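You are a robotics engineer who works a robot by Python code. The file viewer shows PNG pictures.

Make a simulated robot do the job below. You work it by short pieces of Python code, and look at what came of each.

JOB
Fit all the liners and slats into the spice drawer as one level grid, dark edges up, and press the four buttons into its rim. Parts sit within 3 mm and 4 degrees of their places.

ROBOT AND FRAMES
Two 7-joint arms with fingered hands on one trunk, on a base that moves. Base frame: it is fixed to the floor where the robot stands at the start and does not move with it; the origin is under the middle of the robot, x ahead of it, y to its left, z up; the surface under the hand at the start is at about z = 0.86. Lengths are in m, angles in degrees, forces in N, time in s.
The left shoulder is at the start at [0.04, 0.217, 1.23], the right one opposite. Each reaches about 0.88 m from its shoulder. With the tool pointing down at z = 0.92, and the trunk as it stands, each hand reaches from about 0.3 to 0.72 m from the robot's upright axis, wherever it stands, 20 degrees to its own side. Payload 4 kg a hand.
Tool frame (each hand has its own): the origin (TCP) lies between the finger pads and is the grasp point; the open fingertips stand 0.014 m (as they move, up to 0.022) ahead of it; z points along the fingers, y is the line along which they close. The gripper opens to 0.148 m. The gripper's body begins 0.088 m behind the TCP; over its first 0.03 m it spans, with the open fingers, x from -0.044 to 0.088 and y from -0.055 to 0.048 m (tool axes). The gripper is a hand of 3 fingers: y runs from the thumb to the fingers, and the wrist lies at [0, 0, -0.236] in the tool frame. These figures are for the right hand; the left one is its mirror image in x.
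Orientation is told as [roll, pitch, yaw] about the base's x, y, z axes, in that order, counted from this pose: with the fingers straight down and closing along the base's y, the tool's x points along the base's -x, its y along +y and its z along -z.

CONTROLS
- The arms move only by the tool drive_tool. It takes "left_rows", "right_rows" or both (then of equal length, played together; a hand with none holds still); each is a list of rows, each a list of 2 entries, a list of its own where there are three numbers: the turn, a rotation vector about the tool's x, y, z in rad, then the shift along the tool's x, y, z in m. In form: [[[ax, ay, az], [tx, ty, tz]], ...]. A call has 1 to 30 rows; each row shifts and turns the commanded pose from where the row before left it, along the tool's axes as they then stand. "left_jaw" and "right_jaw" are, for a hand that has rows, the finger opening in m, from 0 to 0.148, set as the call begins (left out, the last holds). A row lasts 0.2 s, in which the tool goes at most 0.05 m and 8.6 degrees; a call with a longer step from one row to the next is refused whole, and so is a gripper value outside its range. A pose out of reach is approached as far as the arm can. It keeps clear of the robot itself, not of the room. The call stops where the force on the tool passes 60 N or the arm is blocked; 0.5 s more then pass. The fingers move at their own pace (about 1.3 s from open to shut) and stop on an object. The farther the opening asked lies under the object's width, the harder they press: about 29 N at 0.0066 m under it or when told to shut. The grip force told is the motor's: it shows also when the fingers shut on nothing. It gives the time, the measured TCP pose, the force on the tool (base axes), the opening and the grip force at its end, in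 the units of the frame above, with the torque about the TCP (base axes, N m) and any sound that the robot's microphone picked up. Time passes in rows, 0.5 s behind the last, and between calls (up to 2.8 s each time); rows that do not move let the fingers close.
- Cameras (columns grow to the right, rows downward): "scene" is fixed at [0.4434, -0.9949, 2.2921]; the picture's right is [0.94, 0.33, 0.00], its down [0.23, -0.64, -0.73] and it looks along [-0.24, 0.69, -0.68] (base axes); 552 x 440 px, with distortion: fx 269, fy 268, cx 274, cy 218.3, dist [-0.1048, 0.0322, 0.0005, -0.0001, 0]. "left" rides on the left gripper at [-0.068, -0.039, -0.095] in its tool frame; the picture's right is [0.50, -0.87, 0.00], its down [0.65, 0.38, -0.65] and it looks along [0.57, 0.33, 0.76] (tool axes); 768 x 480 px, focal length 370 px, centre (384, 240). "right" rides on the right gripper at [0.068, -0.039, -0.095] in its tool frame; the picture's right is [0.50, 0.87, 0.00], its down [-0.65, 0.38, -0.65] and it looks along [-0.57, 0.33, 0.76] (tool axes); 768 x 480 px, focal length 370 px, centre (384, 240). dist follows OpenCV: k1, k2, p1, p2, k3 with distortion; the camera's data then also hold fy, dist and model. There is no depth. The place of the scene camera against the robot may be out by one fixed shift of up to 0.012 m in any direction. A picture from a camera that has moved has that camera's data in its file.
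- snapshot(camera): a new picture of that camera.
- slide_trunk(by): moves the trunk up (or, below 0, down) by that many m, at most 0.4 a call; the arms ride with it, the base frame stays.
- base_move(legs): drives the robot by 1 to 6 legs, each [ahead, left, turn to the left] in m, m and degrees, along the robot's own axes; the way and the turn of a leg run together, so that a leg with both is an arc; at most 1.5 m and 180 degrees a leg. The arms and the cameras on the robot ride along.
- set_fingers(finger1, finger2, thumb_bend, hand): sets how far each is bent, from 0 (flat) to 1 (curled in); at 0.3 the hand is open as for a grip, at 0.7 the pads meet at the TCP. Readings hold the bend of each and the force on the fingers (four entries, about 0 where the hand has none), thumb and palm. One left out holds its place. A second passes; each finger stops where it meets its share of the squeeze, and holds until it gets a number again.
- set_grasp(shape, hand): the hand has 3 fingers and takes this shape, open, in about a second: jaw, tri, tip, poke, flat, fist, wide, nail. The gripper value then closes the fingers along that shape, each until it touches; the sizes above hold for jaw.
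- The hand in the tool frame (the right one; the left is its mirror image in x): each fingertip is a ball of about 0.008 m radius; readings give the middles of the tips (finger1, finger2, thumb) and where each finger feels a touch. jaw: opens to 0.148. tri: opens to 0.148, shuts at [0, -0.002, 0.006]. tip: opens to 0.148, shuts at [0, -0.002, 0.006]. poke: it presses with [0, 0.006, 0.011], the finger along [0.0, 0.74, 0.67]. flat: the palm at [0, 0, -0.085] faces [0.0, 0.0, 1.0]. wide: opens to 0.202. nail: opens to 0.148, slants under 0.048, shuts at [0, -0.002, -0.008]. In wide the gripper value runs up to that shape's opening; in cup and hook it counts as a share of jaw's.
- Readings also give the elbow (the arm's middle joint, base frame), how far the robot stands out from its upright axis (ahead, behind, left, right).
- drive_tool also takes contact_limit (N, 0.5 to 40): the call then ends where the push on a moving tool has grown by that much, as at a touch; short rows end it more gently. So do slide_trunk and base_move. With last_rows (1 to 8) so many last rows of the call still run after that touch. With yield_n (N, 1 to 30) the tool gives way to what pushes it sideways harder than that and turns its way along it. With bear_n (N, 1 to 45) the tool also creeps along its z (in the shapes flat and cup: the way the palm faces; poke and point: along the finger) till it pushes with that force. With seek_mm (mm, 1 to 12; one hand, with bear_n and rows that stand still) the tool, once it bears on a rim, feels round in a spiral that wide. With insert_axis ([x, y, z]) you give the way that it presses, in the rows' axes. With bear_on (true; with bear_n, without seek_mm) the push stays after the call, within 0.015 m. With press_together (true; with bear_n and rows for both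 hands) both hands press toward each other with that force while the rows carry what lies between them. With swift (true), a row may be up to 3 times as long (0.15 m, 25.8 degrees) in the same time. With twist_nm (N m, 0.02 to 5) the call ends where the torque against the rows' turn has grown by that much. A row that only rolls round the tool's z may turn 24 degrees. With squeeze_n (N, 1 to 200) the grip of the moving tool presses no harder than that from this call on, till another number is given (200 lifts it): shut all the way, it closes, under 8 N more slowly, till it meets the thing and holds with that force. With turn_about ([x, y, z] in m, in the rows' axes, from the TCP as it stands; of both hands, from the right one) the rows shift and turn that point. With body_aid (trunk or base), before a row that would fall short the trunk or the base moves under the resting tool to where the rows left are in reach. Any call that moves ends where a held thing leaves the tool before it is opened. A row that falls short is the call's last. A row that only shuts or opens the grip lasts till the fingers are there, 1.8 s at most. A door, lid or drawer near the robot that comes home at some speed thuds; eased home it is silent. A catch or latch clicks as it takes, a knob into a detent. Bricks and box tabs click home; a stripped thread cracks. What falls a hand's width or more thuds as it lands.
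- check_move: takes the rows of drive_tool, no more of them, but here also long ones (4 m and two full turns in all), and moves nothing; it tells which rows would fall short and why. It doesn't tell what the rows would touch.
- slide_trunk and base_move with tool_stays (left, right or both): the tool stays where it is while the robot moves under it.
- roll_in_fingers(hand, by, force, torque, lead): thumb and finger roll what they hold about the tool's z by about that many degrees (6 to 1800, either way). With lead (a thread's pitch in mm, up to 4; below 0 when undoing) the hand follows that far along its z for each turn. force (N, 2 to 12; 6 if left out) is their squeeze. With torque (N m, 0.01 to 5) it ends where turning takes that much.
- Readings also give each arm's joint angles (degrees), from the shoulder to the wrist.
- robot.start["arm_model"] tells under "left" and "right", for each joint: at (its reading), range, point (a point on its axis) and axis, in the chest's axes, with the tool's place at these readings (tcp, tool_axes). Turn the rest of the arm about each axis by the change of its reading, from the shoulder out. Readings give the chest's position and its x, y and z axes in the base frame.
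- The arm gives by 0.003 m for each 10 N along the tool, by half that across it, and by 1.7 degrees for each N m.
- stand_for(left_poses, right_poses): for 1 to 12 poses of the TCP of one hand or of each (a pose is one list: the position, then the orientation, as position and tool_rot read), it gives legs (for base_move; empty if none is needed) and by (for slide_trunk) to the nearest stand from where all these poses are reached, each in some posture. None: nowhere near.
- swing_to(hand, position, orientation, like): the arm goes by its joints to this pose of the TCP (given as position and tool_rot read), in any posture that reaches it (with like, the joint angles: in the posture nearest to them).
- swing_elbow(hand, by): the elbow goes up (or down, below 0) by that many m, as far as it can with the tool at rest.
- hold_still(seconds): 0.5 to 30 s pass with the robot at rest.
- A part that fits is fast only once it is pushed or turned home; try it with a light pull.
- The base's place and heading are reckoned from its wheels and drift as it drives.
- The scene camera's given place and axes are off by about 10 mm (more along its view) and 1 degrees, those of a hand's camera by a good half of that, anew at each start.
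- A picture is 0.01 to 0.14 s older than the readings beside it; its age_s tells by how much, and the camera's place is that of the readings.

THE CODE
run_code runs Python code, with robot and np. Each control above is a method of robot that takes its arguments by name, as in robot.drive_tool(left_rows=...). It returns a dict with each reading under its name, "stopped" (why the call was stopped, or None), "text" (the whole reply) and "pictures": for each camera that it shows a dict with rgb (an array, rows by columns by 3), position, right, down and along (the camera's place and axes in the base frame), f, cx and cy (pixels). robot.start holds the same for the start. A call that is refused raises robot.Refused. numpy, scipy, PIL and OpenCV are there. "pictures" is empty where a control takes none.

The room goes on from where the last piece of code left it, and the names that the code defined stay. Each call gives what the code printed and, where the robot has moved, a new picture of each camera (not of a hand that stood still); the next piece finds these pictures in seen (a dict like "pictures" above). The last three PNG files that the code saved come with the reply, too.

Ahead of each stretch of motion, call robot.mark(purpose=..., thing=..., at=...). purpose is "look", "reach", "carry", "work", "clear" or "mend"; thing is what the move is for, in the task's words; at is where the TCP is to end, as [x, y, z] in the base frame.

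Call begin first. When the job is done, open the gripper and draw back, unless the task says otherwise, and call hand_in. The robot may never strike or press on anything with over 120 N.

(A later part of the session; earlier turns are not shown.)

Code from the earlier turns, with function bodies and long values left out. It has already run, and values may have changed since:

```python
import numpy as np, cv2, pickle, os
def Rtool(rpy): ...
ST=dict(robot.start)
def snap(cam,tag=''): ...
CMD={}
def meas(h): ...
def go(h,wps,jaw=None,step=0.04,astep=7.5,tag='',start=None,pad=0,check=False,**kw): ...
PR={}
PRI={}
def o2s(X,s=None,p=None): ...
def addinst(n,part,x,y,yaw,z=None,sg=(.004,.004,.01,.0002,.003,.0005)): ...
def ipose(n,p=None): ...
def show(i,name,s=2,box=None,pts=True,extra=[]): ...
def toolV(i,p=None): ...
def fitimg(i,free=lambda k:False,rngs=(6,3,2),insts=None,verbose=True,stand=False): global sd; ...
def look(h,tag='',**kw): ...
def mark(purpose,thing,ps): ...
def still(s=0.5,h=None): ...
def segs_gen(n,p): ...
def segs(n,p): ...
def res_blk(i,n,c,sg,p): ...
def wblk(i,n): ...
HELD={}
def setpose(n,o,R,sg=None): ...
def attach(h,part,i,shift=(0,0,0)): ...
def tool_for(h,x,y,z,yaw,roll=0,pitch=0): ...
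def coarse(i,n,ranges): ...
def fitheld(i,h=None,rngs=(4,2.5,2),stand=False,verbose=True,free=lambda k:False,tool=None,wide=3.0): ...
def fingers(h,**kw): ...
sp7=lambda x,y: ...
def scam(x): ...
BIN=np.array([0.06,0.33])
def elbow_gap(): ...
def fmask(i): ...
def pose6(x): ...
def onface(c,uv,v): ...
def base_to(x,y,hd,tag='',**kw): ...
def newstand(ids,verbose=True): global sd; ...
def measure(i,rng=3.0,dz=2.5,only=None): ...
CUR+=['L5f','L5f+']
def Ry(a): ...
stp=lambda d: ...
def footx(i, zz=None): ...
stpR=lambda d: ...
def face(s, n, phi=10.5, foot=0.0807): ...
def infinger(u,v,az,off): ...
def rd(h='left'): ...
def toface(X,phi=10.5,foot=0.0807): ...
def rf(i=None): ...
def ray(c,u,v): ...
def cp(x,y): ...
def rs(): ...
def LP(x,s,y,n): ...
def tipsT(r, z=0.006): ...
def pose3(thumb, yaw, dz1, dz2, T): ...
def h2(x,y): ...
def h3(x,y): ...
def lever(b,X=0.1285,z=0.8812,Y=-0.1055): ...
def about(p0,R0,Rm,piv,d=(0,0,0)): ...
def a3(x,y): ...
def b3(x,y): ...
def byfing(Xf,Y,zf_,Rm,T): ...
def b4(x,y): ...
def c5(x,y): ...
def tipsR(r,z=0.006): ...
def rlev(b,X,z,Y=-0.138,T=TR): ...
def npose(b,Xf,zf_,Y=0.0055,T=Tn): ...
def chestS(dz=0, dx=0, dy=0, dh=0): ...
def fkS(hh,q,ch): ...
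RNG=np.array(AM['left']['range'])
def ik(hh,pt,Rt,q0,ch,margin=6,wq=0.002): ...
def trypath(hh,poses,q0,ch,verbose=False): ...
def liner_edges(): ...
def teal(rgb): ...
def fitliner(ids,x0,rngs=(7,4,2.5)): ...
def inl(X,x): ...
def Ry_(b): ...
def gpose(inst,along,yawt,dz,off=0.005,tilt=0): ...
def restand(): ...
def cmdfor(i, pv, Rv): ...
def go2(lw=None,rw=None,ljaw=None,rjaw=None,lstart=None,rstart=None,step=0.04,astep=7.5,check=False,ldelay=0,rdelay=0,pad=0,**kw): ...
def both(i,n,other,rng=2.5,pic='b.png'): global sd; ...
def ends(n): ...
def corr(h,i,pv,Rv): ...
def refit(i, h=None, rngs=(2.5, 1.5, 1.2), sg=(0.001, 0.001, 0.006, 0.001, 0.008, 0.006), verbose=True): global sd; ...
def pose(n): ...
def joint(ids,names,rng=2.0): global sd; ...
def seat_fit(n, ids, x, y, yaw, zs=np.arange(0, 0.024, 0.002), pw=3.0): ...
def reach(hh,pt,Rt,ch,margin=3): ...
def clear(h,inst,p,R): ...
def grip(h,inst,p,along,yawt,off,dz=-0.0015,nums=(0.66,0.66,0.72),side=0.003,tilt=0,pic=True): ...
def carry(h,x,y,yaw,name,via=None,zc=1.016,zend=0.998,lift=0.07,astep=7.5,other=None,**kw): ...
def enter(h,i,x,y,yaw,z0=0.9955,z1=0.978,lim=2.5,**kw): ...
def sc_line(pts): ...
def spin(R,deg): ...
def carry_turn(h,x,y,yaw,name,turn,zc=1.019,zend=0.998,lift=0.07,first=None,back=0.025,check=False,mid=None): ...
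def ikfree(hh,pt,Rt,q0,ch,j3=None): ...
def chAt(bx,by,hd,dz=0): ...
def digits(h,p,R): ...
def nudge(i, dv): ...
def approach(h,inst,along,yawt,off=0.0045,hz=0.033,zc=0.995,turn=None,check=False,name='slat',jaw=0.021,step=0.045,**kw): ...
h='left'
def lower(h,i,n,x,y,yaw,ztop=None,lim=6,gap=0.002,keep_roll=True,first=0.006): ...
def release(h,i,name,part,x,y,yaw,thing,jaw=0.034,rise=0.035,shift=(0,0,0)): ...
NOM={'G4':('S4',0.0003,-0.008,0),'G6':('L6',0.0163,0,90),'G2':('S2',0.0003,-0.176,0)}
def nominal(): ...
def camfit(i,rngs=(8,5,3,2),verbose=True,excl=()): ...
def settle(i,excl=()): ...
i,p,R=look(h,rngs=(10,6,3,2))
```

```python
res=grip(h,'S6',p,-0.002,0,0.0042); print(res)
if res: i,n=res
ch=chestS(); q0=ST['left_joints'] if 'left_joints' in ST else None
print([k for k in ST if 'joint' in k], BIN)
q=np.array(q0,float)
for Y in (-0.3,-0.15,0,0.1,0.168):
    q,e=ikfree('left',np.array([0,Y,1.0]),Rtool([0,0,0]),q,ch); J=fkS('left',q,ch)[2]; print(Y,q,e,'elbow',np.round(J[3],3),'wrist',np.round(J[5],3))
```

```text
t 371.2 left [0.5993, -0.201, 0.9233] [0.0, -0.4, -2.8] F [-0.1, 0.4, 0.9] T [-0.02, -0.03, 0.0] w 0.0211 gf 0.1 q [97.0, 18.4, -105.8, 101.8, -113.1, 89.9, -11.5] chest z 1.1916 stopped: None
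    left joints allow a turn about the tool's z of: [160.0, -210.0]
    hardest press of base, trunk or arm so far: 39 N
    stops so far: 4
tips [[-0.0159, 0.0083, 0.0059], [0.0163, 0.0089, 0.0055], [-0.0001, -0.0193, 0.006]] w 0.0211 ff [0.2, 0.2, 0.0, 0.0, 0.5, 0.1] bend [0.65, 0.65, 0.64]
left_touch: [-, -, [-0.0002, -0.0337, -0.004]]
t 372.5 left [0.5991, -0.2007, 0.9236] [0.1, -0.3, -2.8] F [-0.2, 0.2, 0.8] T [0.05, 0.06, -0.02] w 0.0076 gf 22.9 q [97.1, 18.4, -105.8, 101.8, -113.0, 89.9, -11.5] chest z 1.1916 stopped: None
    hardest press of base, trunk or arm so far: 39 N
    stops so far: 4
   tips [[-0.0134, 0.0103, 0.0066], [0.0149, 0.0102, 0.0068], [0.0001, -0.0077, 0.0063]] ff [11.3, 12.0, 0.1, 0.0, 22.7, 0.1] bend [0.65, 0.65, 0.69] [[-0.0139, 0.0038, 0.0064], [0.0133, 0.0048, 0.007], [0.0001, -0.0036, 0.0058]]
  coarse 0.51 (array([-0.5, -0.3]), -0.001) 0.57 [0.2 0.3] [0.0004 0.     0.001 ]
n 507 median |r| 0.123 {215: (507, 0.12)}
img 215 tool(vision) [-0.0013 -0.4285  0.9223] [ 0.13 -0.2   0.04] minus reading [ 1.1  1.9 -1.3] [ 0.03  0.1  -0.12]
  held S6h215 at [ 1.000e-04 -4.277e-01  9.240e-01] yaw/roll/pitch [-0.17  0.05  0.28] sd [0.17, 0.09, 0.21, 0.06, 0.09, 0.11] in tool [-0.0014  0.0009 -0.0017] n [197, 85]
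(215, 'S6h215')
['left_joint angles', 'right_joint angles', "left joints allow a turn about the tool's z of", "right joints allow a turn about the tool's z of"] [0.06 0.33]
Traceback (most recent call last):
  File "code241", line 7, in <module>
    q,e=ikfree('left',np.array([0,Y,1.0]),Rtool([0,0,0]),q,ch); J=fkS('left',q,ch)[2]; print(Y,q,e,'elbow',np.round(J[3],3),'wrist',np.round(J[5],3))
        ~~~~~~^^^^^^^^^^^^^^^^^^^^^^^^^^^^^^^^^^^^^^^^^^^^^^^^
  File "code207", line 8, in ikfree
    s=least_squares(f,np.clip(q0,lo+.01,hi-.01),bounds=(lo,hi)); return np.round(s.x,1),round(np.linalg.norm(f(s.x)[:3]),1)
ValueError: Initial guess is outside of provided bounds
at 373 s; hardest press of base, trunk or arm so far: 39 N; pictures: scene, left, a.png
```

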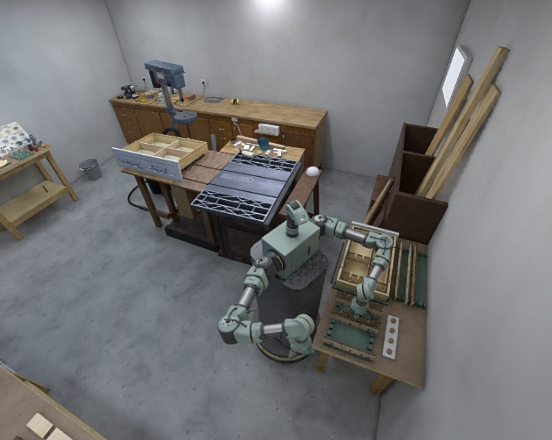

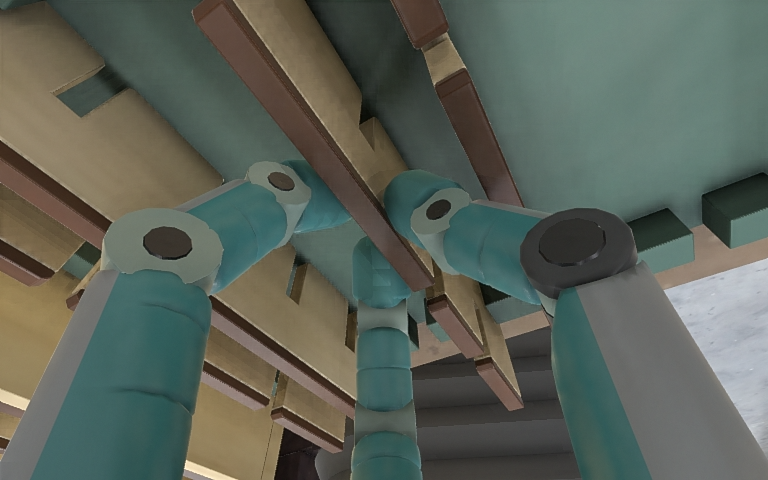

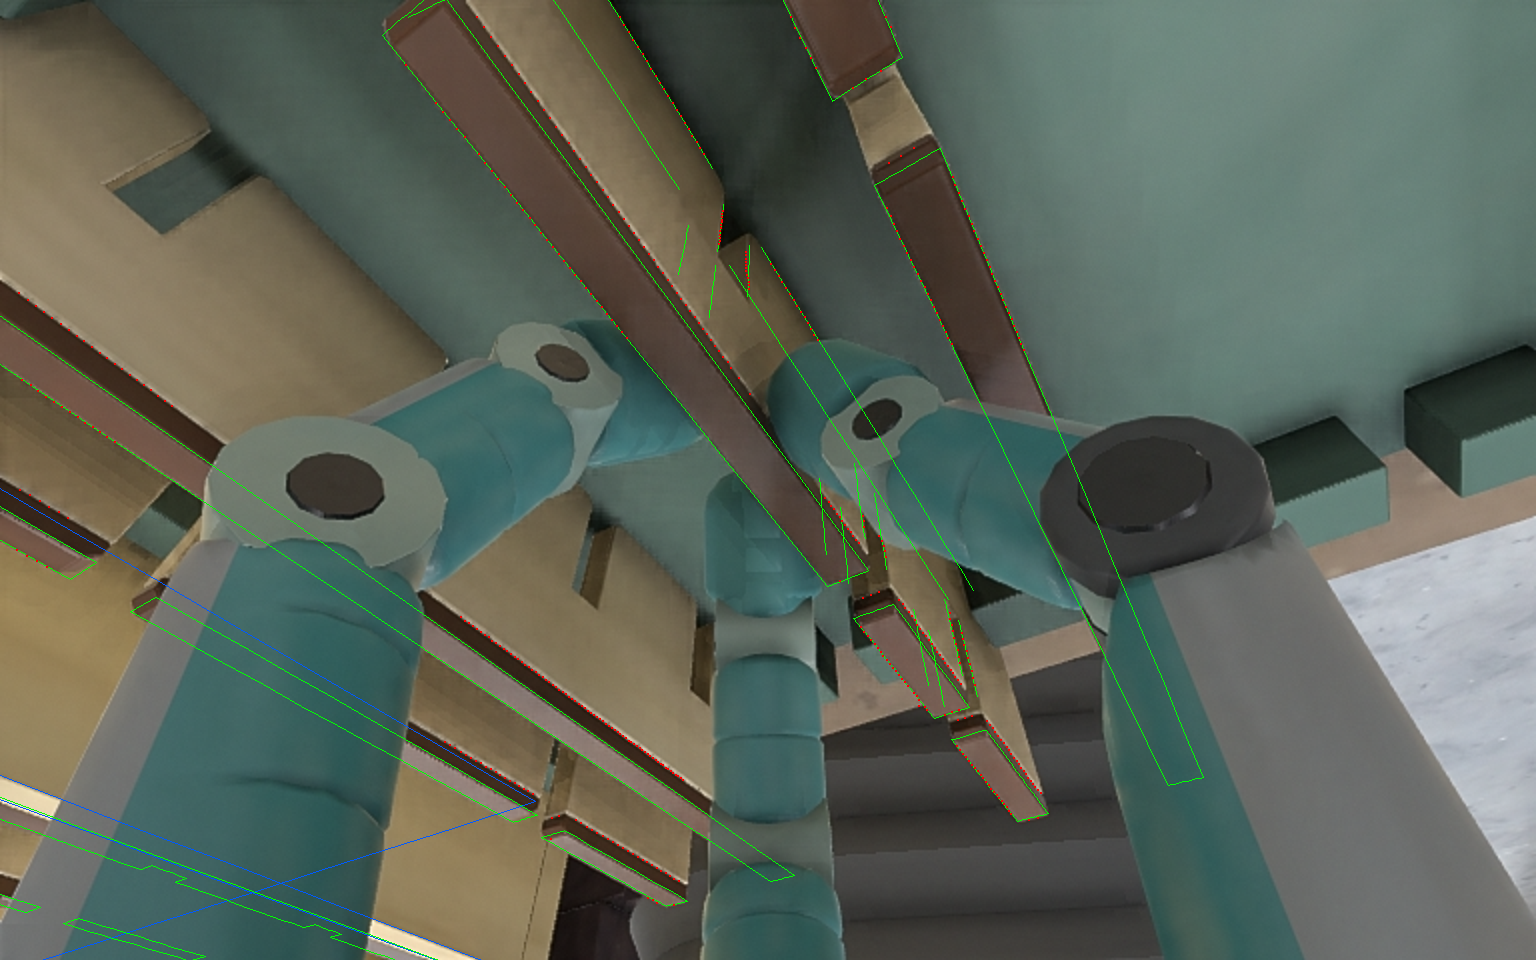

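```python
ch=chestS(); q=np.array(ST['left_joint angles'],float)
for Y in (-0.3,-0.15,0,0.1,0.168):
    q,e=ikfree('left',np.array([0,Y,1.0]),Rtool([0,0,0]),q,ch); J=fkS('left',q,ch)[2]; print(Y,q,e,'elbow',np.round(J[3],3),'wrist',np.round(J[5],3))
p0,R0=CMD[h]; pv,Rv=tool_for(h,0.0003,0.168,0.998,0)
r=go(h,[(p0+[0,0,0.08],R0),(pv+[0,0,0.016],Rv),(pv-[0,0,0.05],Rv)],start=CMD[h],check=True)
```

```text
-0.3 [ 108.4   38.9 -105.8  119.4 -108.2   95.3  -18.5] 0.0 elbow [ 0.02  -0.025  1.281] wrist [-0.    -0.3    1.236]
-0.15 [ 110.4   65.3 -105.8  130.6 -114.8  104.8  -36.4] 0.0 elbow [-0.046  0.125  1.248] wrist [-0.    -0.15   1.236]
0 [ 115.3   90.8 -105.8  127.8 -125.7  120.7  -71.1] 0.0 elbow [-0.163  0.224  1.196] wrist [0.    0.    1.236]
0.1 [ 121.1  102.9 -105.8  118.5 -138.9  134.5 -100.5] 0.0 elbow [-0.225  0.247  1.158] wrist [-0.     0.1    1.236]
0.168 [ 126.4  107.9 -105.8  109.2 -152.   145.3 -123.2] 0.0 elbow [-0.248  0.25   1.136] wrist [0.    0.168 1.236]
19 every row is in reach
left fingertips at the last pose, as now bent (base frame): [[0.646, 0.401, 0.94], [0.618, 0.404, 0.939], [0.631, 0.385, 0.94]]
at 373 s; hardest press of base, trunk or arm so far: 39 N; pictures: scene
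```

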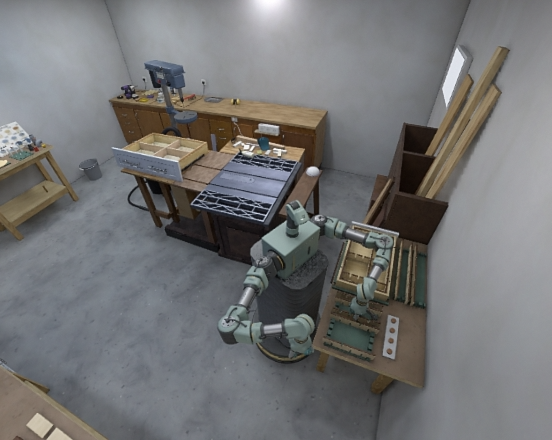

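```python
i,n=carry(h,0.0003,0.168,0,'short slat'); print(o2s(ST['left_elbow']))
```

```text
t 378.2 left [0.6304, 0.3903, 0.9963] [0.2, -0.5, -2.9] F [-0.5, 0.0, -0.4] T [0.0, 0.0, -0.04] w 0.0074 gf 23.0 q [113.7, 108.2, -98.6, 111.9, -141.1, 133.1, -112.2] chest z 1.1974 stopped: None
    left joints allow a turn about the tool's z of: [70.0, -300.0]
    hardest press of base, trunk or arm so far: 39 N
    stops so far: 4
tips [[-0.0141, 0.0086, 0.0065], [0.014, 0.0091, 0.0071], [0.0001, -0.0077, 0.0063]] w 0.0074 ff [11.6, 11.7, 0.0, 0.0, 23.3, 0.1] bend [0.65, 0.65, 0.69]
left_touch: [[-0.0144, 0.0041, 0.0057], [0.0139, 0.0036, 0.0069], [-0.0006, -0.0036, 0.0062]]
  coarse 0.6 (array([ 0.25, -1.4 ]), 0) 0.63 [ 0.2 -0.3] [-0.0004  0.001   0.001 ]
n 614 median |r| 0.195 {216: (614, 0.19)}
img 216 tool(vision) [-0.003   0.1624  0.9955] [ 0.22 -0.45  0.17] minus reading [-1.4  1.  -0.8] [0.02 0.05 0.11]
  held S6h216 at [-7.000e-04  1.630e-01  9.981e-01] yaw/roll/pitch [ 0.25 -1.13 -1.59] sd [0.07, 0.13, 0.17, 0.06, 0.09, 0.14] in tool [-0.0023  0.0006 -0.0026] n [141, 84]
bottom ends [-0.1307  0.1612  0.9345] [0.1326 0.1624 0.9418]
[-0.25959208  0.254995    1.157     ]
at 378 s; hardest press of base, trunk or arm so far: 39 N; pictures: scene, left, a.png
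```

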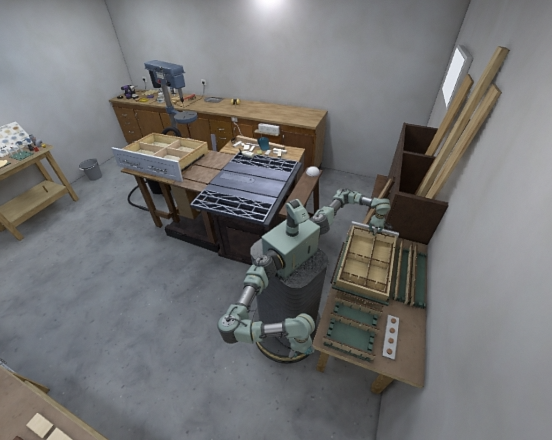

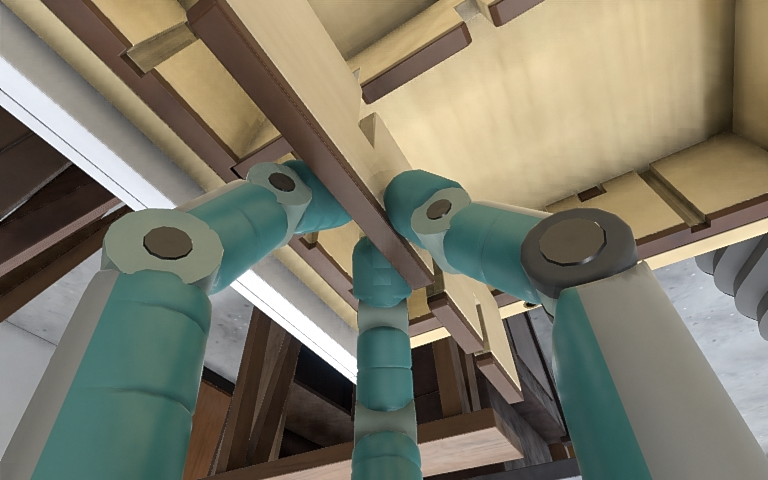

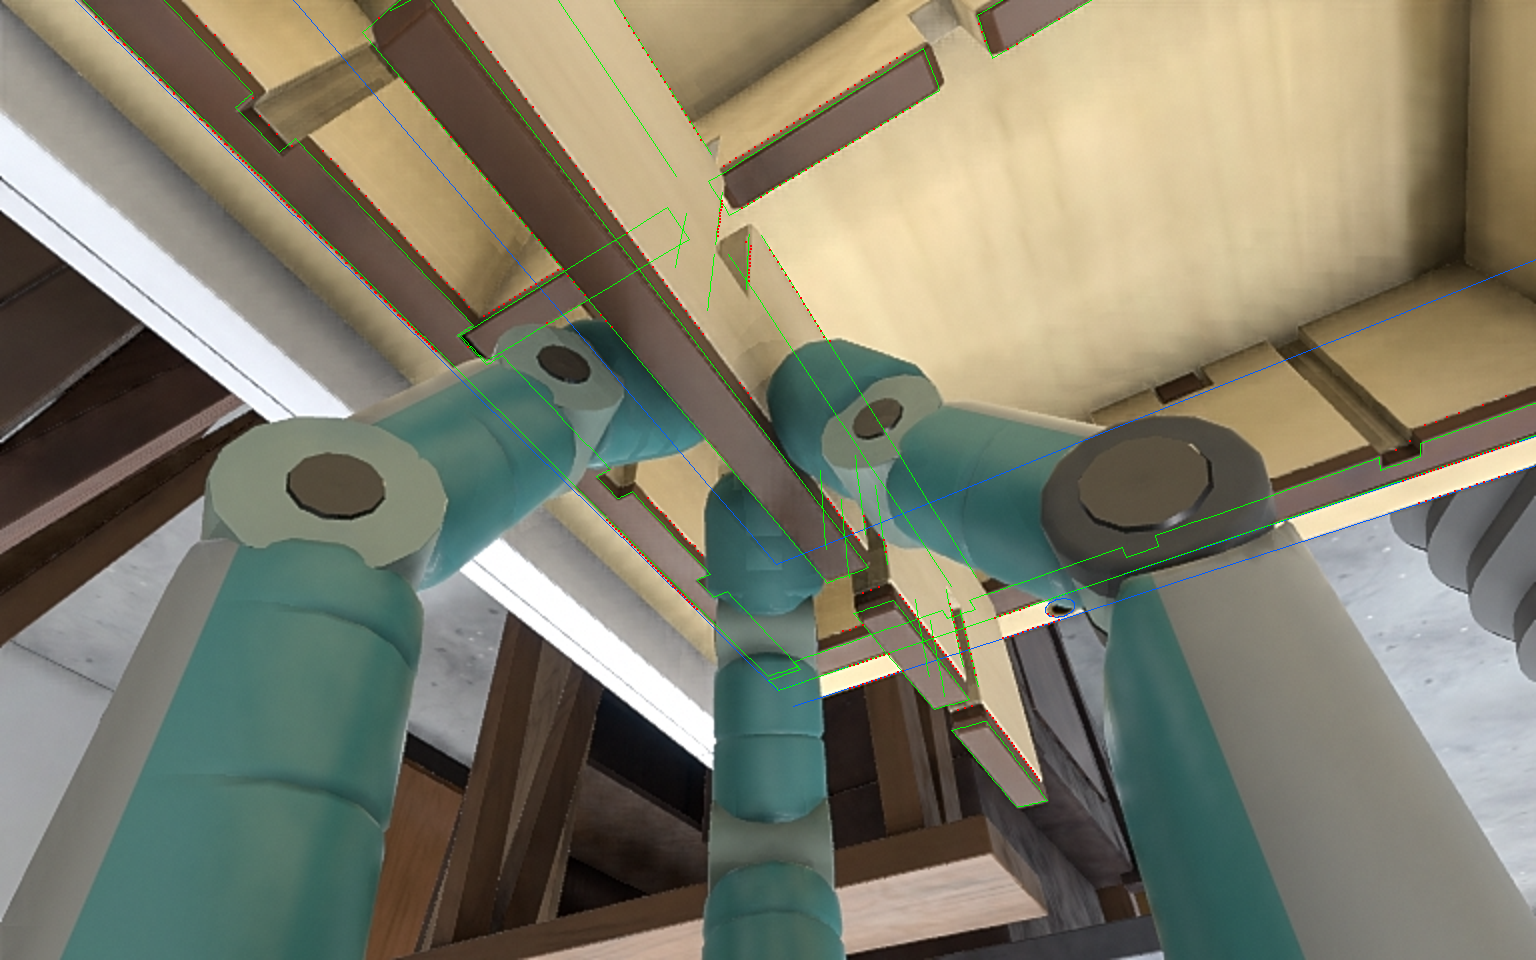

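```python
e=snap(h); i=e['id']; n=fitheld(i,wide=1.0); ends(n); print(np.round(CMD[h][0],4),np.round(meas(h)[0],4))
```

```text
coarse 0.64 (array([-0.25, -0.2 ]), 0) 0.64 [0. 0.] [0. 0. 0.]
n 615 median |r| 0.207 {217: (615, 0.21)}
img 217 tool(vision) [-0.003   0.1625  0.9955] [ 0.21 -0.44  0.17] minus reading [-1.4  1.1 -0.8] [0.01 0.06 0.11]
  held S6h217 at [-7.000e-04  1.630e-01  9.981e-01] yaw/roll/pitch [ 0.24 -1.25 -1.61] sd [0.07, 0.13, 0.17, 0.06, 0.11, 0.14] in tool [-0.0023  0.0006 -0.0026] n [141, 84]
bottom ends [-0.1307  0.1612  0.9344] [0.1326 0.1623 0.9418]
[-0.0011  0.1671  0.9963] [0.6304 0.3903 0.9963]
at 378 s; hardest press of base, trunk or arm so far: 39 N; pictures: none, as the robot has not moved
```

```python
def enter(h,i,x,y,yaw,z0=0.9955,z1=0.978,lim=2.5,**kw):
    pa,Ra=corr(h,i,*tool_for(h,x,y,z0,yaw,**kw))
    r=go(h,[(pa,Ra,0.003),(pa+[0,0,-0.002],Ra,0.001),(pa+[0,0,z1-z0],Ra,0.003)],start=CMD[h],contact_limit=lim)
    rd(h); e=snap(h); i=e['id']; n=fitheld(i,wide=1.0); ends(n); show(i,'a.png',2); print('vision-cmd',np.round((toolV(i)[0]-CMD[h][0])*1e3,1)); return i,n,r
i,n,r=enter(h,i,0.0003,0.168-0.0013,0)
```

```text
t 380.8 left [0.6332, 0.397, 0.9758] [1.2, 1.0, -2.8] F [-0.1, -0.3, -1.6] T [-0.01, -0.01, -0.02] w 0.0078 gf 18.2 q [112.2, 107.7, -102.6, 110.3, -139.0, 127.0, -109.3] chest z 1.2026 stopped: None
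    left joints allow a turn about the tool's z of: [70.0, -300.0]
    hardest press of base, trunk or arm so far: 39 N
    stops so far: 4
tips [[-0.0137, 0.0111, 0.0068], [0.0143, 0.0103, 0.0062], [-0.0002, -0.0063, 0.0055]] w 0.0078 ff [9.2, 9.3, 0.0, 0.0, 18.7, 0.0] bend [0.64, 0.65, 0.7]
left_touch: [[-0.0134, 0.0048, 0.0068], [0.0141, 0.0057, 0.0042], [-0.0001, -0.0032, 0.0055]]
  coarse 0.32 (array([-1.,  1.]), 0.001) 0.58 [0.2 0.6] [-0.0004  0.002   0.002 ]
n 619 median |r| 0.202 {218: (619, 0.2)}
img 218 tool(vision) [-1.000e-04  1.676e-01  9.753e-01] [1.21 1.07 0.17] minus reading [-0.9 -0.6 -0.5] [0.01 0.07 0.02]
  held S6h218 at [0.0018 0.17   0.9773] yaw/roll/pitch [-0.04 -2.39  2.3 ] sd [0.17, 0.12, 0.2, 0.07, 0.09, 0.13] in tool [-0.0018  0.0025 -0.002 ] n [154, 81]
bottom ends [-0.1322  0.1678  0.9227] [0.1309 0.1673 0.9122]
vision-cmd [ 0.  -3.3 -1. ]
at 381 s; hardest press of base, trunk or arm so far: 39 N; pictures: scene, left, a.png
```

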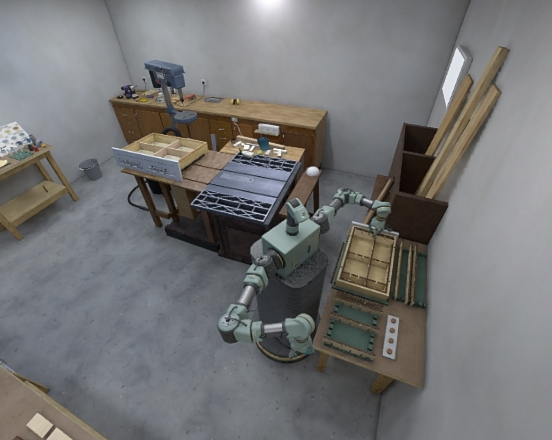

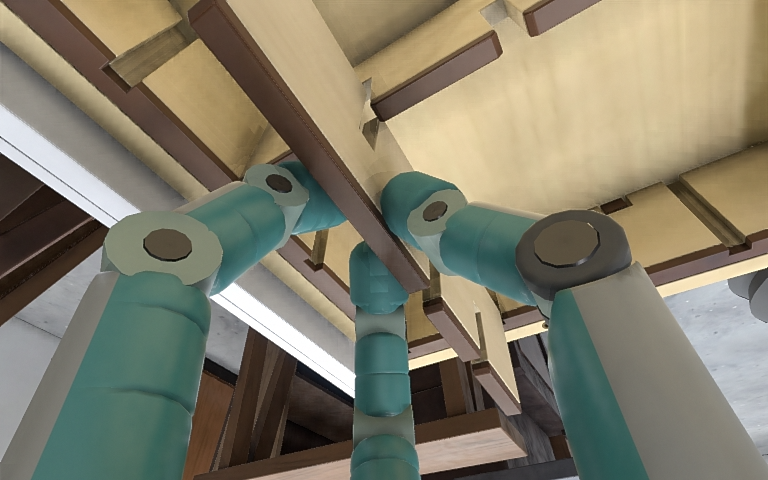

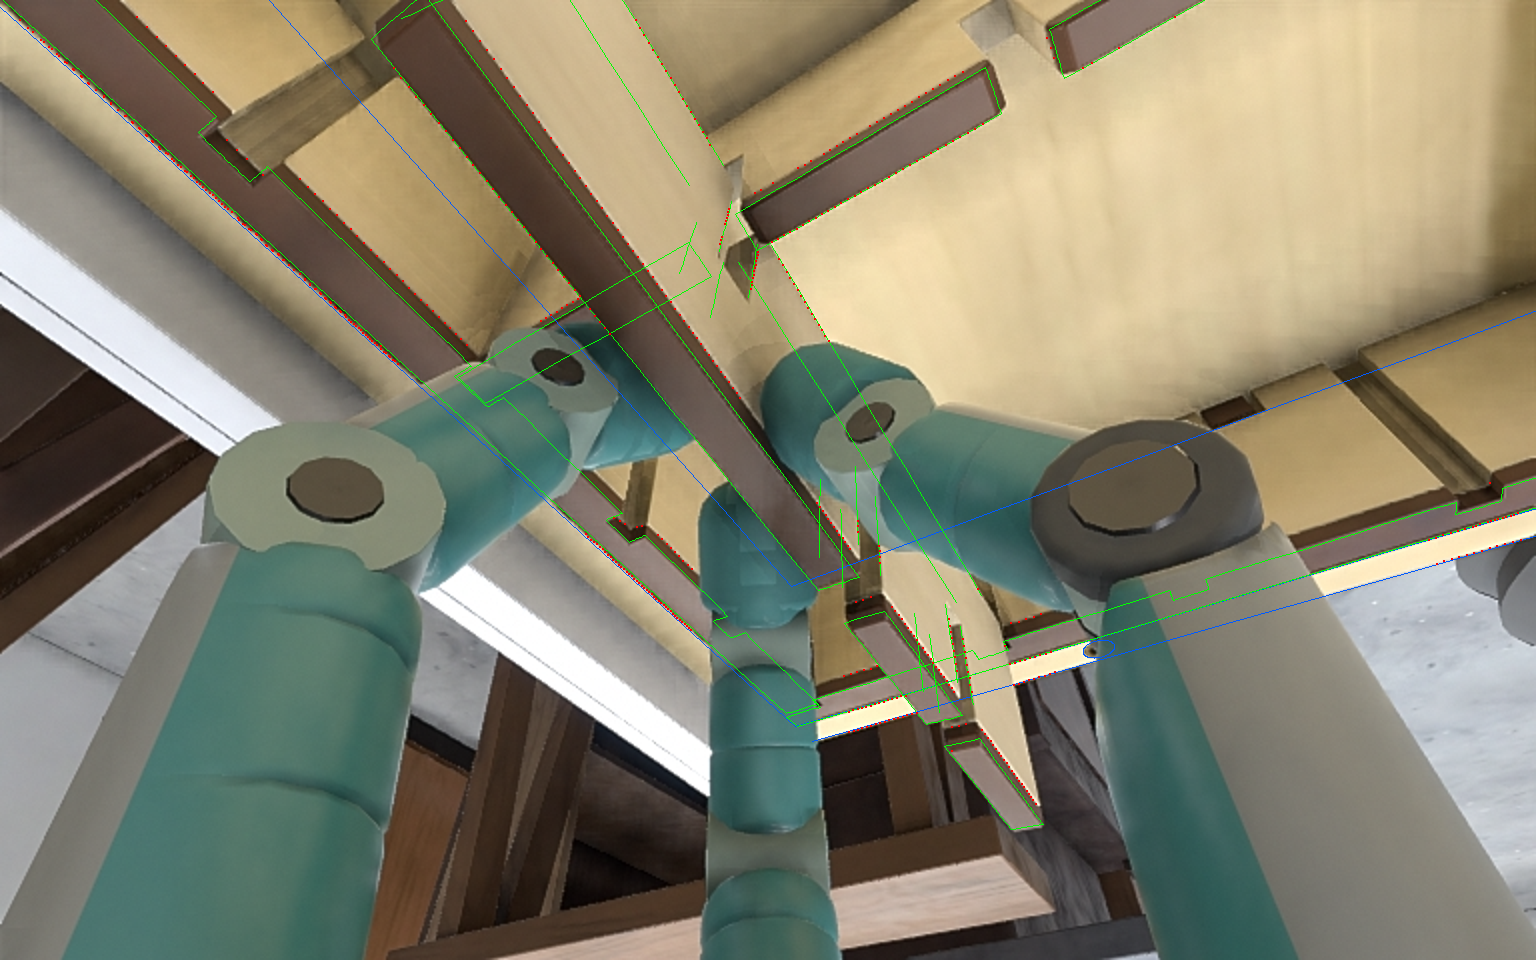

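```python
i,n,r=lower(h,i,n,0.0003,0.168,0)
```

```text
ztop 0.9504
t 383.1 left [0.6302, 0.3949, 0.9487] [1.3, -1.5, -2.8] F [0.1, -0.4, -0.9] T [0.03, 0.05, -0.05] w 0.0078 gf 18.9 q [114.0, 110.3, -108.0, 112.9, -138.0, 119.2, -104.3] chest z 1.2026 stopped: None
    left joints allow a turn about the tool's z of: [70.0, -290.0]
    hardest press of base, trunk or arm so far: 39 N
    stops so far: 4
tips [[-0.0137, 0.0111, 0.0068], [0.0143, 0.0103, 0.0062], [-0.0002, -0.0063, 0.0055]] w 0.0078 ff [9.4, 9.4, 0.0, 0.0, 18.5, 0.1] bend [0.65, 0.65, 0.7]
left_touch: [[-0.0144, 0.0049, 0.0068], [0.0145, 0.0048, 0.0055], [0.0009, -0.0032, 0.0061]]
  coarse 0.54 (array([0.25, 0.2 ]), -0.0005) 0.6 [0.2 0.3] [0.    0.    0.001]
n 571 median |r| 0.116 {219: (571, 0.11)}
img 219 tool(vision) [-0.0028  0.1662  0.9486] [ 1.29 -1.35  0.15] minus reading [-0.7  0.2 -0.1] [-0.01  0.15 -0.01]
  held S6h219 at [-0.0011  0.1683  0.9504] yaw/roll/pitch [ 0.05 -1.25  0.01] sd [0.18, 0.11, 0.21, 0.06, 0.09, 0.12] in tool [-0.0017  0.0022 -0.0017] n [153, 71]
bottom ends [-0.1328  0.1669  0.8905] [0.1305 0.1671 0.8904]
at 383 s; hardest press of base, trunk or arm so far: 39 N; pictures: scene, left, a.png
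```

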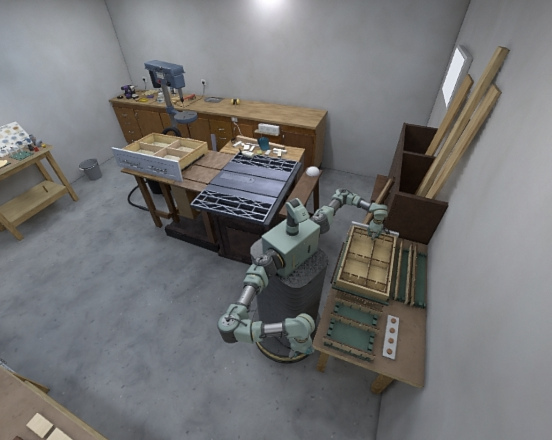

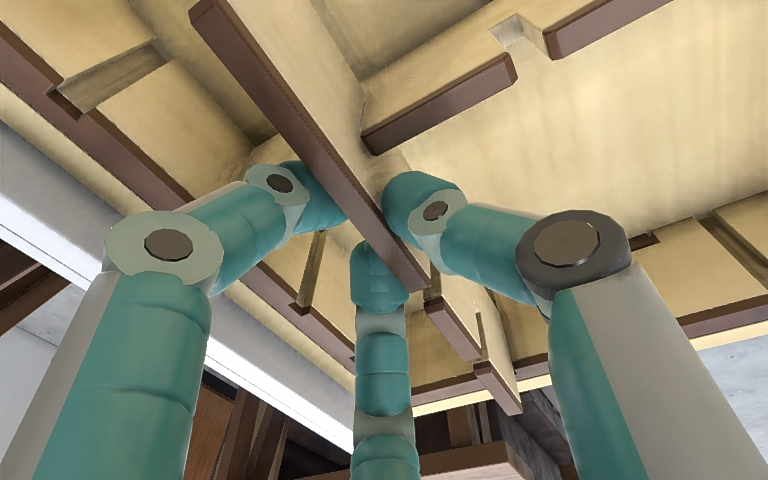

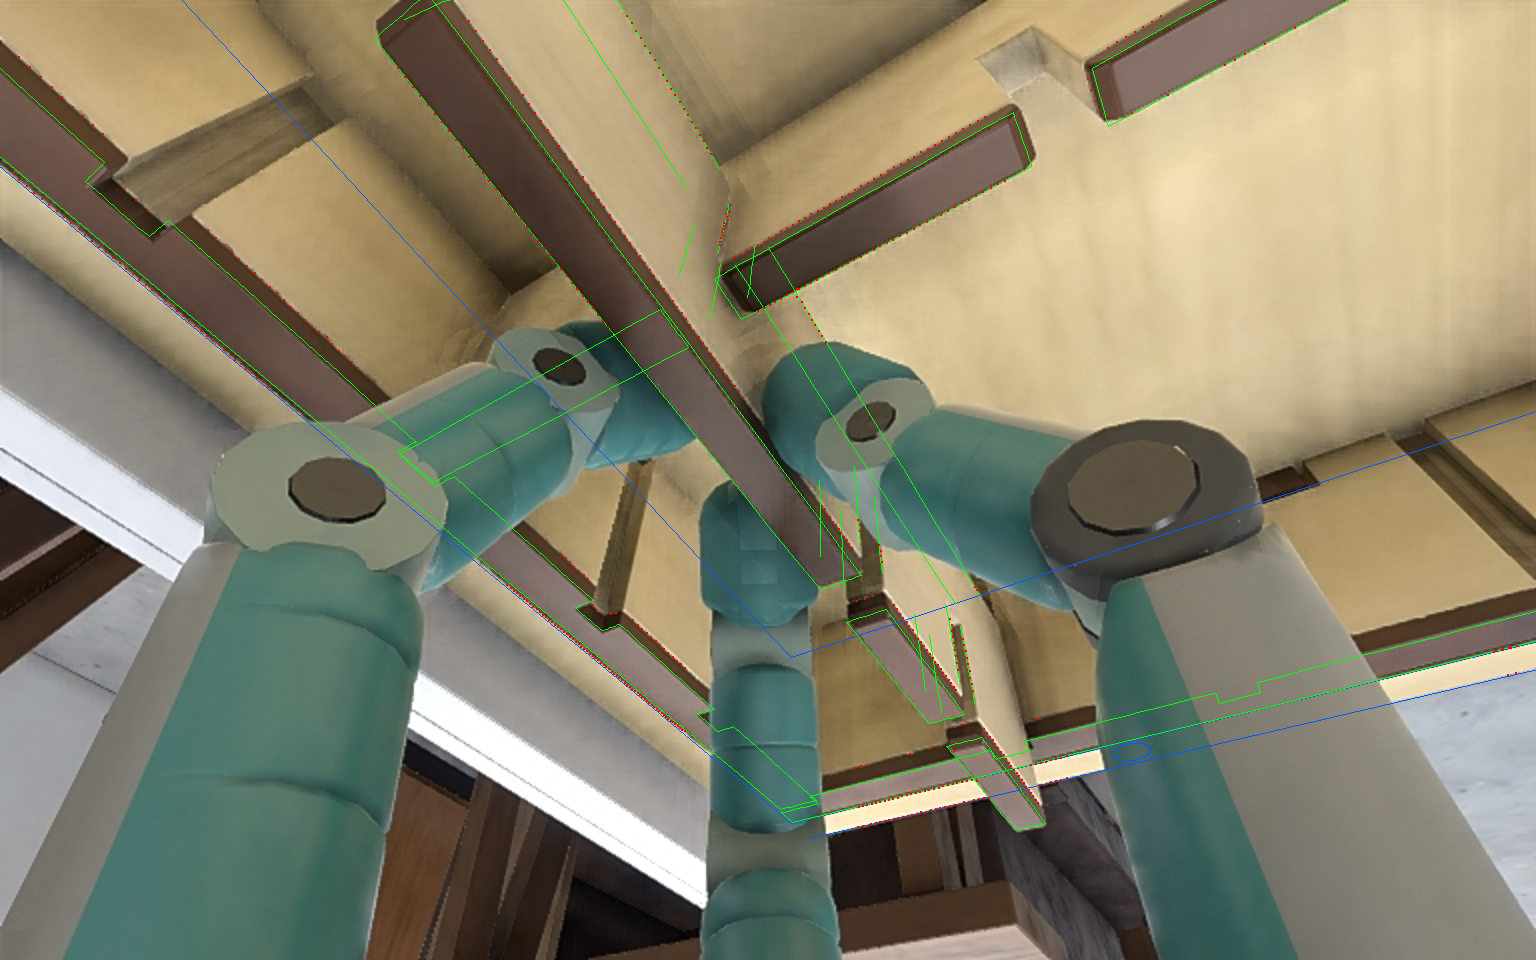

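```python
i=release(h,i,'G7','S6',0.0,0.168,0,'short slat'); NOM['G7']=('S6',0.0003,0.168,0); settle(i); show(i,'a.png',2)
```

```text
t 385.6 left [0.6316, 0.3942, 0.9838] [1.3, -1.5, -2.8] F [0.8, -0.3, 0.6] T [0.02, 0.04, 0.0] w 0.0349 gf 0.0 q [110.5, 108.8, -98.9, 112.8, -138.7, 126.6, -108.2] chest z 1.1981 stopped: None
    left joints allow a turn about the tool's z of: [70.0, -300.0]
    hardest press of base, trunk or arm so far: 39 N
    stops so far: 4
[]
n 482 median |r| 0.383 {220: (482, 0.38)}
img 220 tool(vision) [-0.0018  0.1652  0.9822] [ 1.26 -1.3   0.11] minus reading [-1.1 -0.1 -1.6] [-0.04  0.2  -0.05]
G7 [6.000e-04 1.671e-01 9.307e-01] yaw/roll/pitch [0.16 0.02 0.68]
  end heights over flush mm [ 1.1 -2.1] coarse 0.0 0.0
n 389 median |r| 0.740 {220: (389, 0.74)}
img 220 tool(vision) [-0.0014  0.1646  0.9829] [ 1.28 -1.38  0.08] minus reading [-0.7 -0.8 -0.9] [-0.02  0.12 -0.07]
n 603 median |r| 0.553 {220: (603, 0.55)}
img 220 tool(vision) [-0.0014  0.1648  0.9826] [ 1.28 -1.31  0.11] minus reading [-0.8 -0.5 -1.2] [-0.02  0.19 -0.04]
   G4 [ 3.000e-04 -8.000e-03  9.312e-01] 0.0
   G6 [ 1.650e-02 -2.000e-04  9.315e-01] 90.0
   G2 [ 3.000e-04 -1.760e-01  9.312e-01] 0.0
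   G7 [5.000e-04 1.667e-01 9.311e-01] -0.03
at 386 s; hardest press of base, trunk or arm so far: 39 N; pictures: scene, left, a.png
```

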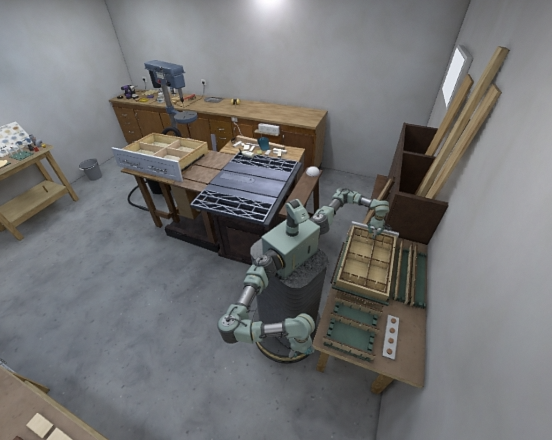

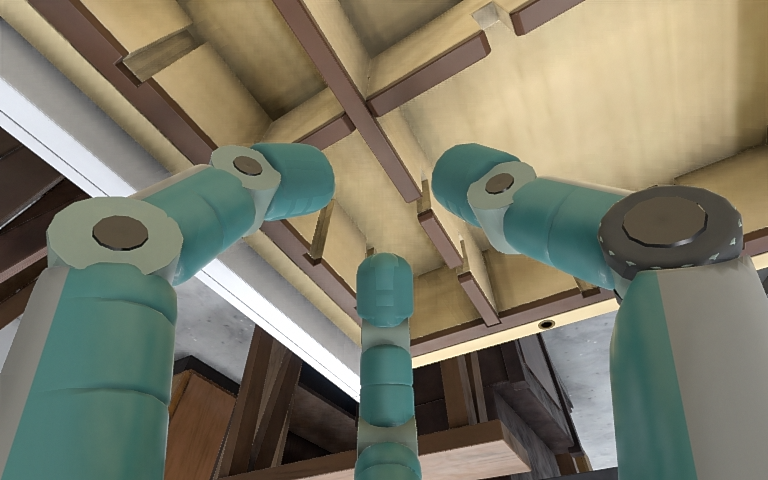

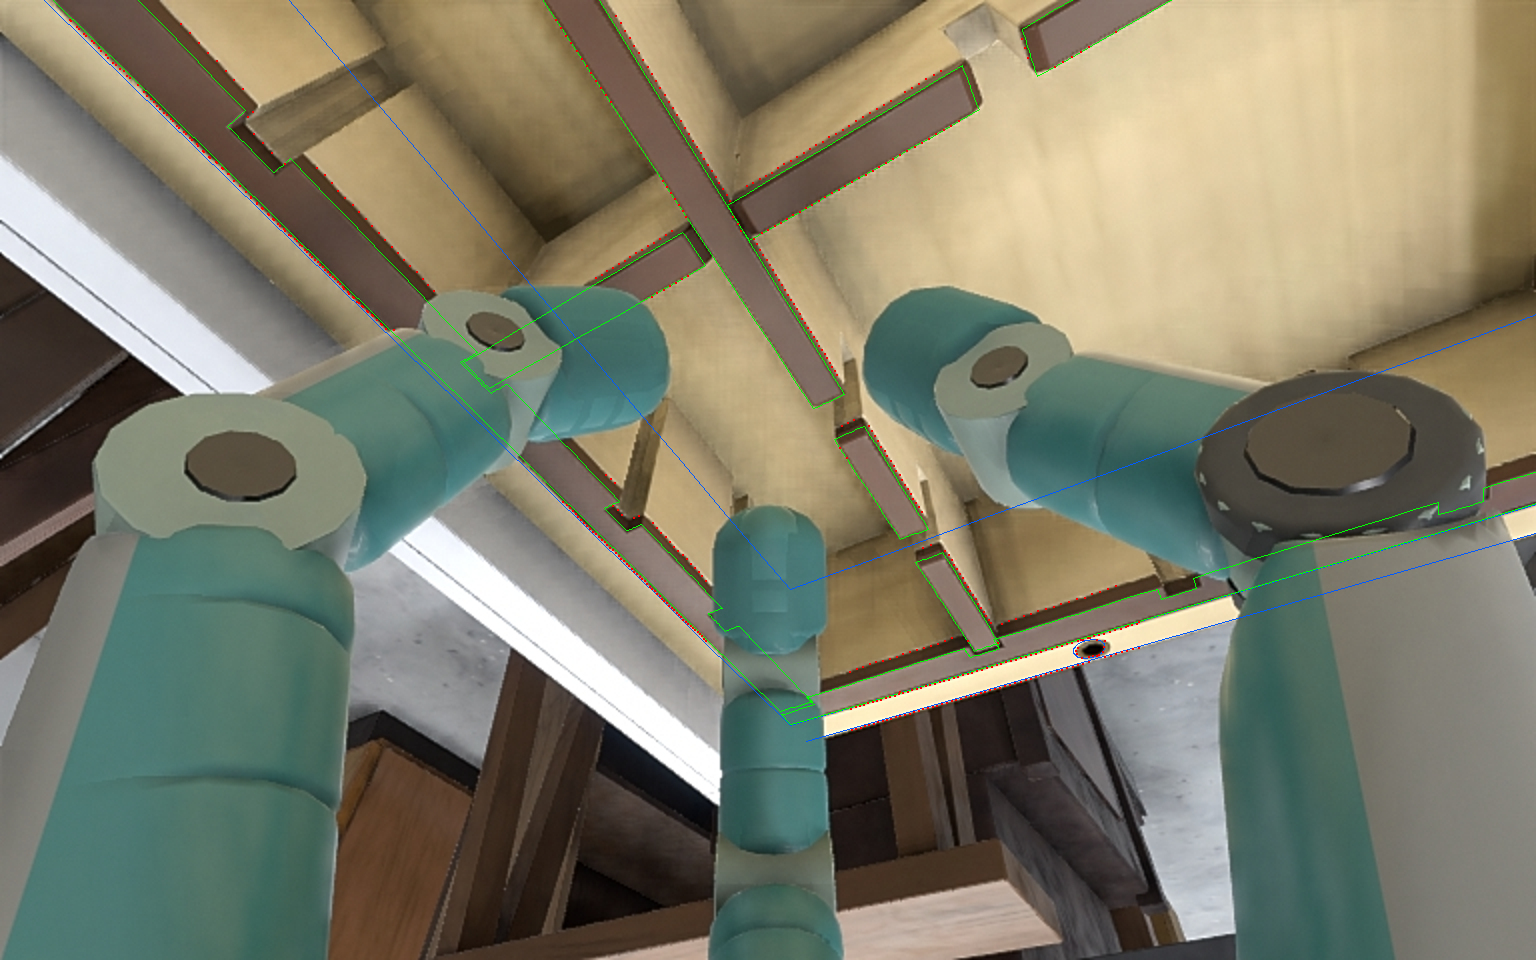

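```python
def pred(h,poses,dz=0,j3=None,q=None):
    ch=chestS(dz); q=np.array(ST[h+'_joint angles'] if q is None else q,float)
    for p_,R_ in poses:
        q,e=ikfree(h,np.array(p_,float),R_,q,ch,j3); J=fkS(h,q,ch)[2]; print(np.round(p_,3),q,e,'elbow',np.round(J[3],3))
    return q
R90=Rtool([0,0,90])
for dz in (0,-0.04,-0.08):
    print(dz); pred('left',[([0.15,0.08,0.99],Rtool([0,0,45])),([0.289,0,0.958],R90),([0.289,0,0.923],R90),([0.289,0,1.016],R90),([0.1,0,1.016],R90),([-0.081,0,1.012],R90),([-0.081,0,0.998],R90),([-0.081,0,0.95],R90)],dz)
print(RNG)
r=approach('left','L4',0,90,check=True)
```

```text
0
[0.15 0.08 0.99] [ 101.3   79.7  -98.9   86.4 -125.3  113.1  -52.7] 0.0 elbow [-0.107  0.19   1.213]
[0.289 0.    0.958] [  92.4   48.6  -98.9   39.  -116.7  105.1  -20.4] 0.0 elbow [0.012 0.032 1.205]
[0.289 0.    0.923] [  88.6   48.1  -98.9   38.  -113.6  100.1  -18.6] 0.0 elbow [0.013 0.029 1.188]
[0.289 0.    1.016] [  98.5   47.8  -98.9   37.3 -122.1  113.9  -25.6] 0.0 elbow [0.011 0.028 1.234]
[0.1   0.    1.016] [ 105.9   79.   -98.9  105.  -125.1  117.9    9. ] 0.0 elbow [-0.105  0.188  1.221]
[-0.081  0.     1.012] [ 114.3   97.8  -98.9  143.2 -124.8  127.2   24.3] 0.0 elbow [-0.204  0.244  1.186]
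[-0.081  0.     0.998] [ 110.4   98.3  -98.9  143.5 -125.1  123.    26.2] 0.6 elbow [-0.207  0.245  1.186]
[-0.081  0.     0.95 ] [  96.2   98.7  -98.9  143.5 -127.2  108.4   32.9] 1.8 elbow [-0.212  0.247  1.191]
-0.04
[0.15 0.08 0.99] [ 107.3   78.9  -98.9   85.3 -129.4  121.9  -57.8] 0.0 elbow [-0.105  0.188  1.184]
[0.289 0.    0.958] [  96.7   48.2  -98.9   38.2 -120.4  111.1  -23.6] 0.0 elbow [0.011 0.03  1.185]
[0.289 0.    0.923] [  92.9   48.6  -98.9   39.  -117.2  105.9  -20.7] 0.0 elbow [0.012 0.032 1.168]
[0.289 0.    1.016] [ 102.4   45.8  -98.9   33.3 -126.4  120.2  -31.2] 0.0 elbow [0.013 0.018 1.214]
[0.1   0.    1.016] [ 111.9   77.8  -98.9  103.4 -127.3  126.4    4. ] 0.0 elbow [-0.102  0.184  1.194]
[-0.081  0.     1.012] [ 124.6   95.6  -98.9  141.2 -124.6  138.8   18.5] 0.0 elbow [-0.19   0.239  1.151]
[-0.081  0.     0.998] [ 121.1   96.5  -98.9  142.  -124.5  134.8   20.6] 0.0 elbow [-0.195  0.24   1.148]
[-0.081  0.     0.95 ] [ 108.    98.5  -98.9  143.5 -125.3  120.6   27.2] 1.1 elbow [-0.209  0.245  1.146]
-0.08
[0.15 0.08 0.99] [ 112.9   77.4  -98.9   83.3 -134.4  131.1  -64. ] 0.0 elbow [-0.101  0.183  1.157]
[0.289 0.    0.958] [ 100.7   46.8  -98.9   35.4 -124.4  117.4  -28.4] 0.0 elbow [0.012 0.023 1.165]
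[0.289 0.    0.923] [  97.2   48.1  -98.9   38.  -120.8  111.9  -24.2] 0.0 elbow [0.011 0.03  1.148]
[0.289 0.    1.016] [ 105.9   42.   -98.9   25.3 -131.7  126.9  -39.5] 0.0 elbow [ 0.016 -0.004  1.194]
[0.1   0.    1.016] [ 117.5   76.   -98.9  100.8 -130.4  135.1   -1.9] 0.0 elbow [-0.098  0.179  1.169]
[-0.081  0.     1.012] [ 133.2   92.4  -98.9  138.1 -126.   150.1   12.1] 0.0 elbow [-0.176  0.232  1.125]
[-0.081  0.     0.998] [ 130.4   93.6  -98.9  139.3 -125.3  146.1   14.5] 0.0 elbow [-0.181  0.234  1.119]
[-0.081  0.     0.95 ] [ 119.1   96.9  -98.9  142.5 -124.5  132.5   21.7] 0.0 elbow [-0.198  0.241  1.107]
[[ -66.  170.]
 [ -23.  147.]
 [-147.  147.]
 [   2.  144.]
 [-164.  164.]
 [-164.  164.]
 [-172.  172.]]
15 every row is in reach
left fingertips at the last pose, as now bent (base frame): [[0.901, 0.235, 0.952], [0.898, 0.191, 0.952], [0.937, 0.211, 0.952]]
at 386 s; hardest press of base, trunk or arm so far: 39 N; pictures: scene
```

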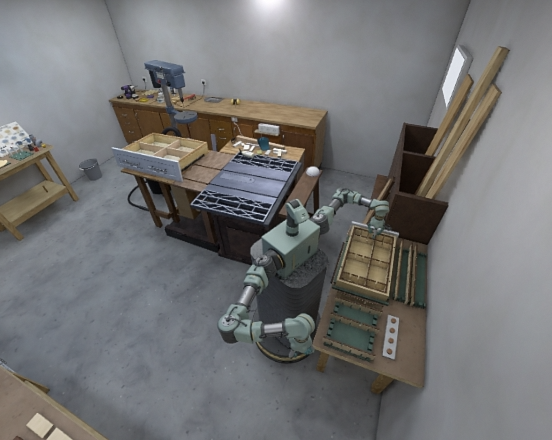

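```python
pg,Rg=gpose('L4',0,90,0.033,off=0.0045,tilt=-4); print(pg,Rg[:,2],pg+Rg@[0,0,-0.236],pg+Rg@[-0.068,-0.039,-0.095])
pred('left',[([0.289,0,0.958],Rg),([0.289,0,0.923],Rg),([0.289,0,1.0],Rg),([0.1,0,1.016],Rg),([-0.081,0,1.012],Rg),([-0.081,0,0.998],Rg),([-0.081,0,0.95],Rg)],0)
p0,R0=CMD[h]
r=go(h,[(pg+[0,0,0.02],Rg,0.045),(pg-[0,0,0.035],Rg,0.05),(pg+[0,0,0.04],Rg,0.05),(np.array([-0.081,0,1.012]),Rg,0.05),(np.array([-0.081,0,0.948]),Rg,0.02)],start=CMD[h],astep=8.5,check=True)
```

```text
[ 2.88582240e-01 -2.51288601e-04  9.57713475e-01] [-0.06975647  0.         -0.99756405] [ 3.05044768e-01 -2.51288601e-04  1.19313859e+00] [0.3341141  0.06774871 1.04976156]
[0.289 0.    0.958] [  91.    40.9  -98.9   21.5 -118.5  112.   -33.5] 0.0 elbow [ 0.026 -0.015  1.2  ]
[0.289 0.    0.923] [  87.1   39.6  -98.9   18.6 -114.8  107.5  -32.8] 0.0 elbow [ 0.028 -0.023  1.179]
[0.289 0.    1.   ] [  95.2   39.9  -98.9   19.3 -123.4  118.3  -38. ] 0.0 elbow [ 0.027 -0.021  1.222]
[0.1   0.    1.016] [ 105.2   77.1  -98.9  101.  -124.3  121.3    5.3] 0.0 elbow [-0.095  0.18   1.223]
[-0.081  0.     1.012] [ 112.9   96.2  -98.9  140.1 -122.8  128.2   22.7] 0.0 elbow [-0.195  0.24   1.19 ]
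[-0.081  0.     0.998] [ 109.2   96.7  -98.9  140.6 -123.   124.1   24.6] 0.0 elbow [-0.198  0.242  1.19 ]
[-0.081  0.     0.95 ] [  96.    97.1  -98.9  140.9 -124.6  110.1   31.1] 0.0 elbow [-0.202  0.243  1.192]
27 every row is in reach
left fingertips at the last pose, as now bent (base frame): [[0.531, 0.253, 0.942], [0.529, 0.209, 0.942], [0.568, 0.229, 0.939]]
at 386 s; hardest press of base, trunk or arm so far: 39 N; pictures: scene
```

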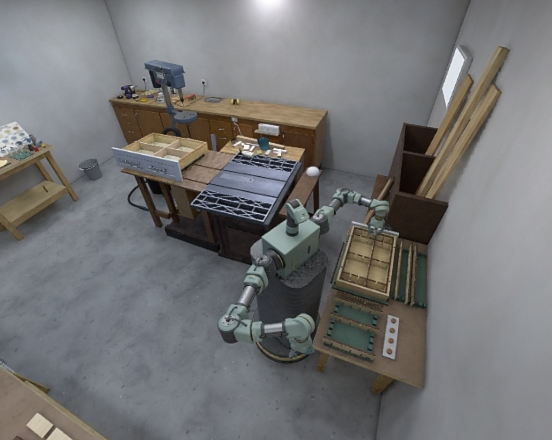

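```python
for tl in (0,-1.5,-2.5):
    pg,Rg=gpose('L4',0,90,0.033,off=0.0045,tilt=tl); print(tl)
    r=go(h,[(pg+[0,0,0.02],Rg,0.045),(pg-[0,0,0.035],Rg,0.05),(pg+[0,0,0.04],Rg,0.05),(np.array([-0.086,0,1.012]),Rg,0.05),(np.array([-0.086,0,0.948]),Rg,0.02)],start=CMD[h],astep=8.5,check=True)
```

```text
0
27 left hand would fall short: row 24, 26 (row 24: joint 4 at its end (1 is at the shoulder); short by 0.017 m and 0.0 degrees; the last pose is in reach with the trunk moved by -0.1 m; with body_aid the robot looks for a place from which the rows are in reach)
left fingertips at the last pose, as now bent (base frame): [[0.526, 0.253, 0.941], [0.524, 0.209, 0.941], [0.563, 0.229, 0.941]]
-1.5
27 left hand would fall short: row 25 (row 25: joint 4 at its end (1 is at the shoulder); short by 0.016 m and 0.0 degrees; the last pose is in reach with the trunk moved by 0.05 m; with body_aid the robot looks for a place from which the rows are in reach)
left fingertips at the last pose, as now bent (base frame): [[0.526, 0.253, 0.941], [0.523, 0.209, 0.941], [0.562, 0.229, 0.94]]
-2.5
27 every row is in reach
left fingertips at the last pose, as now bent (base frame): [[0.526, 0.253, 0.941], [0.524, 0.209, 0.941], [0.563, 0.229, 0.939]]
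at 386 s; hardest press of base, trunk or arm so far: 39 N; pictures: scene
```

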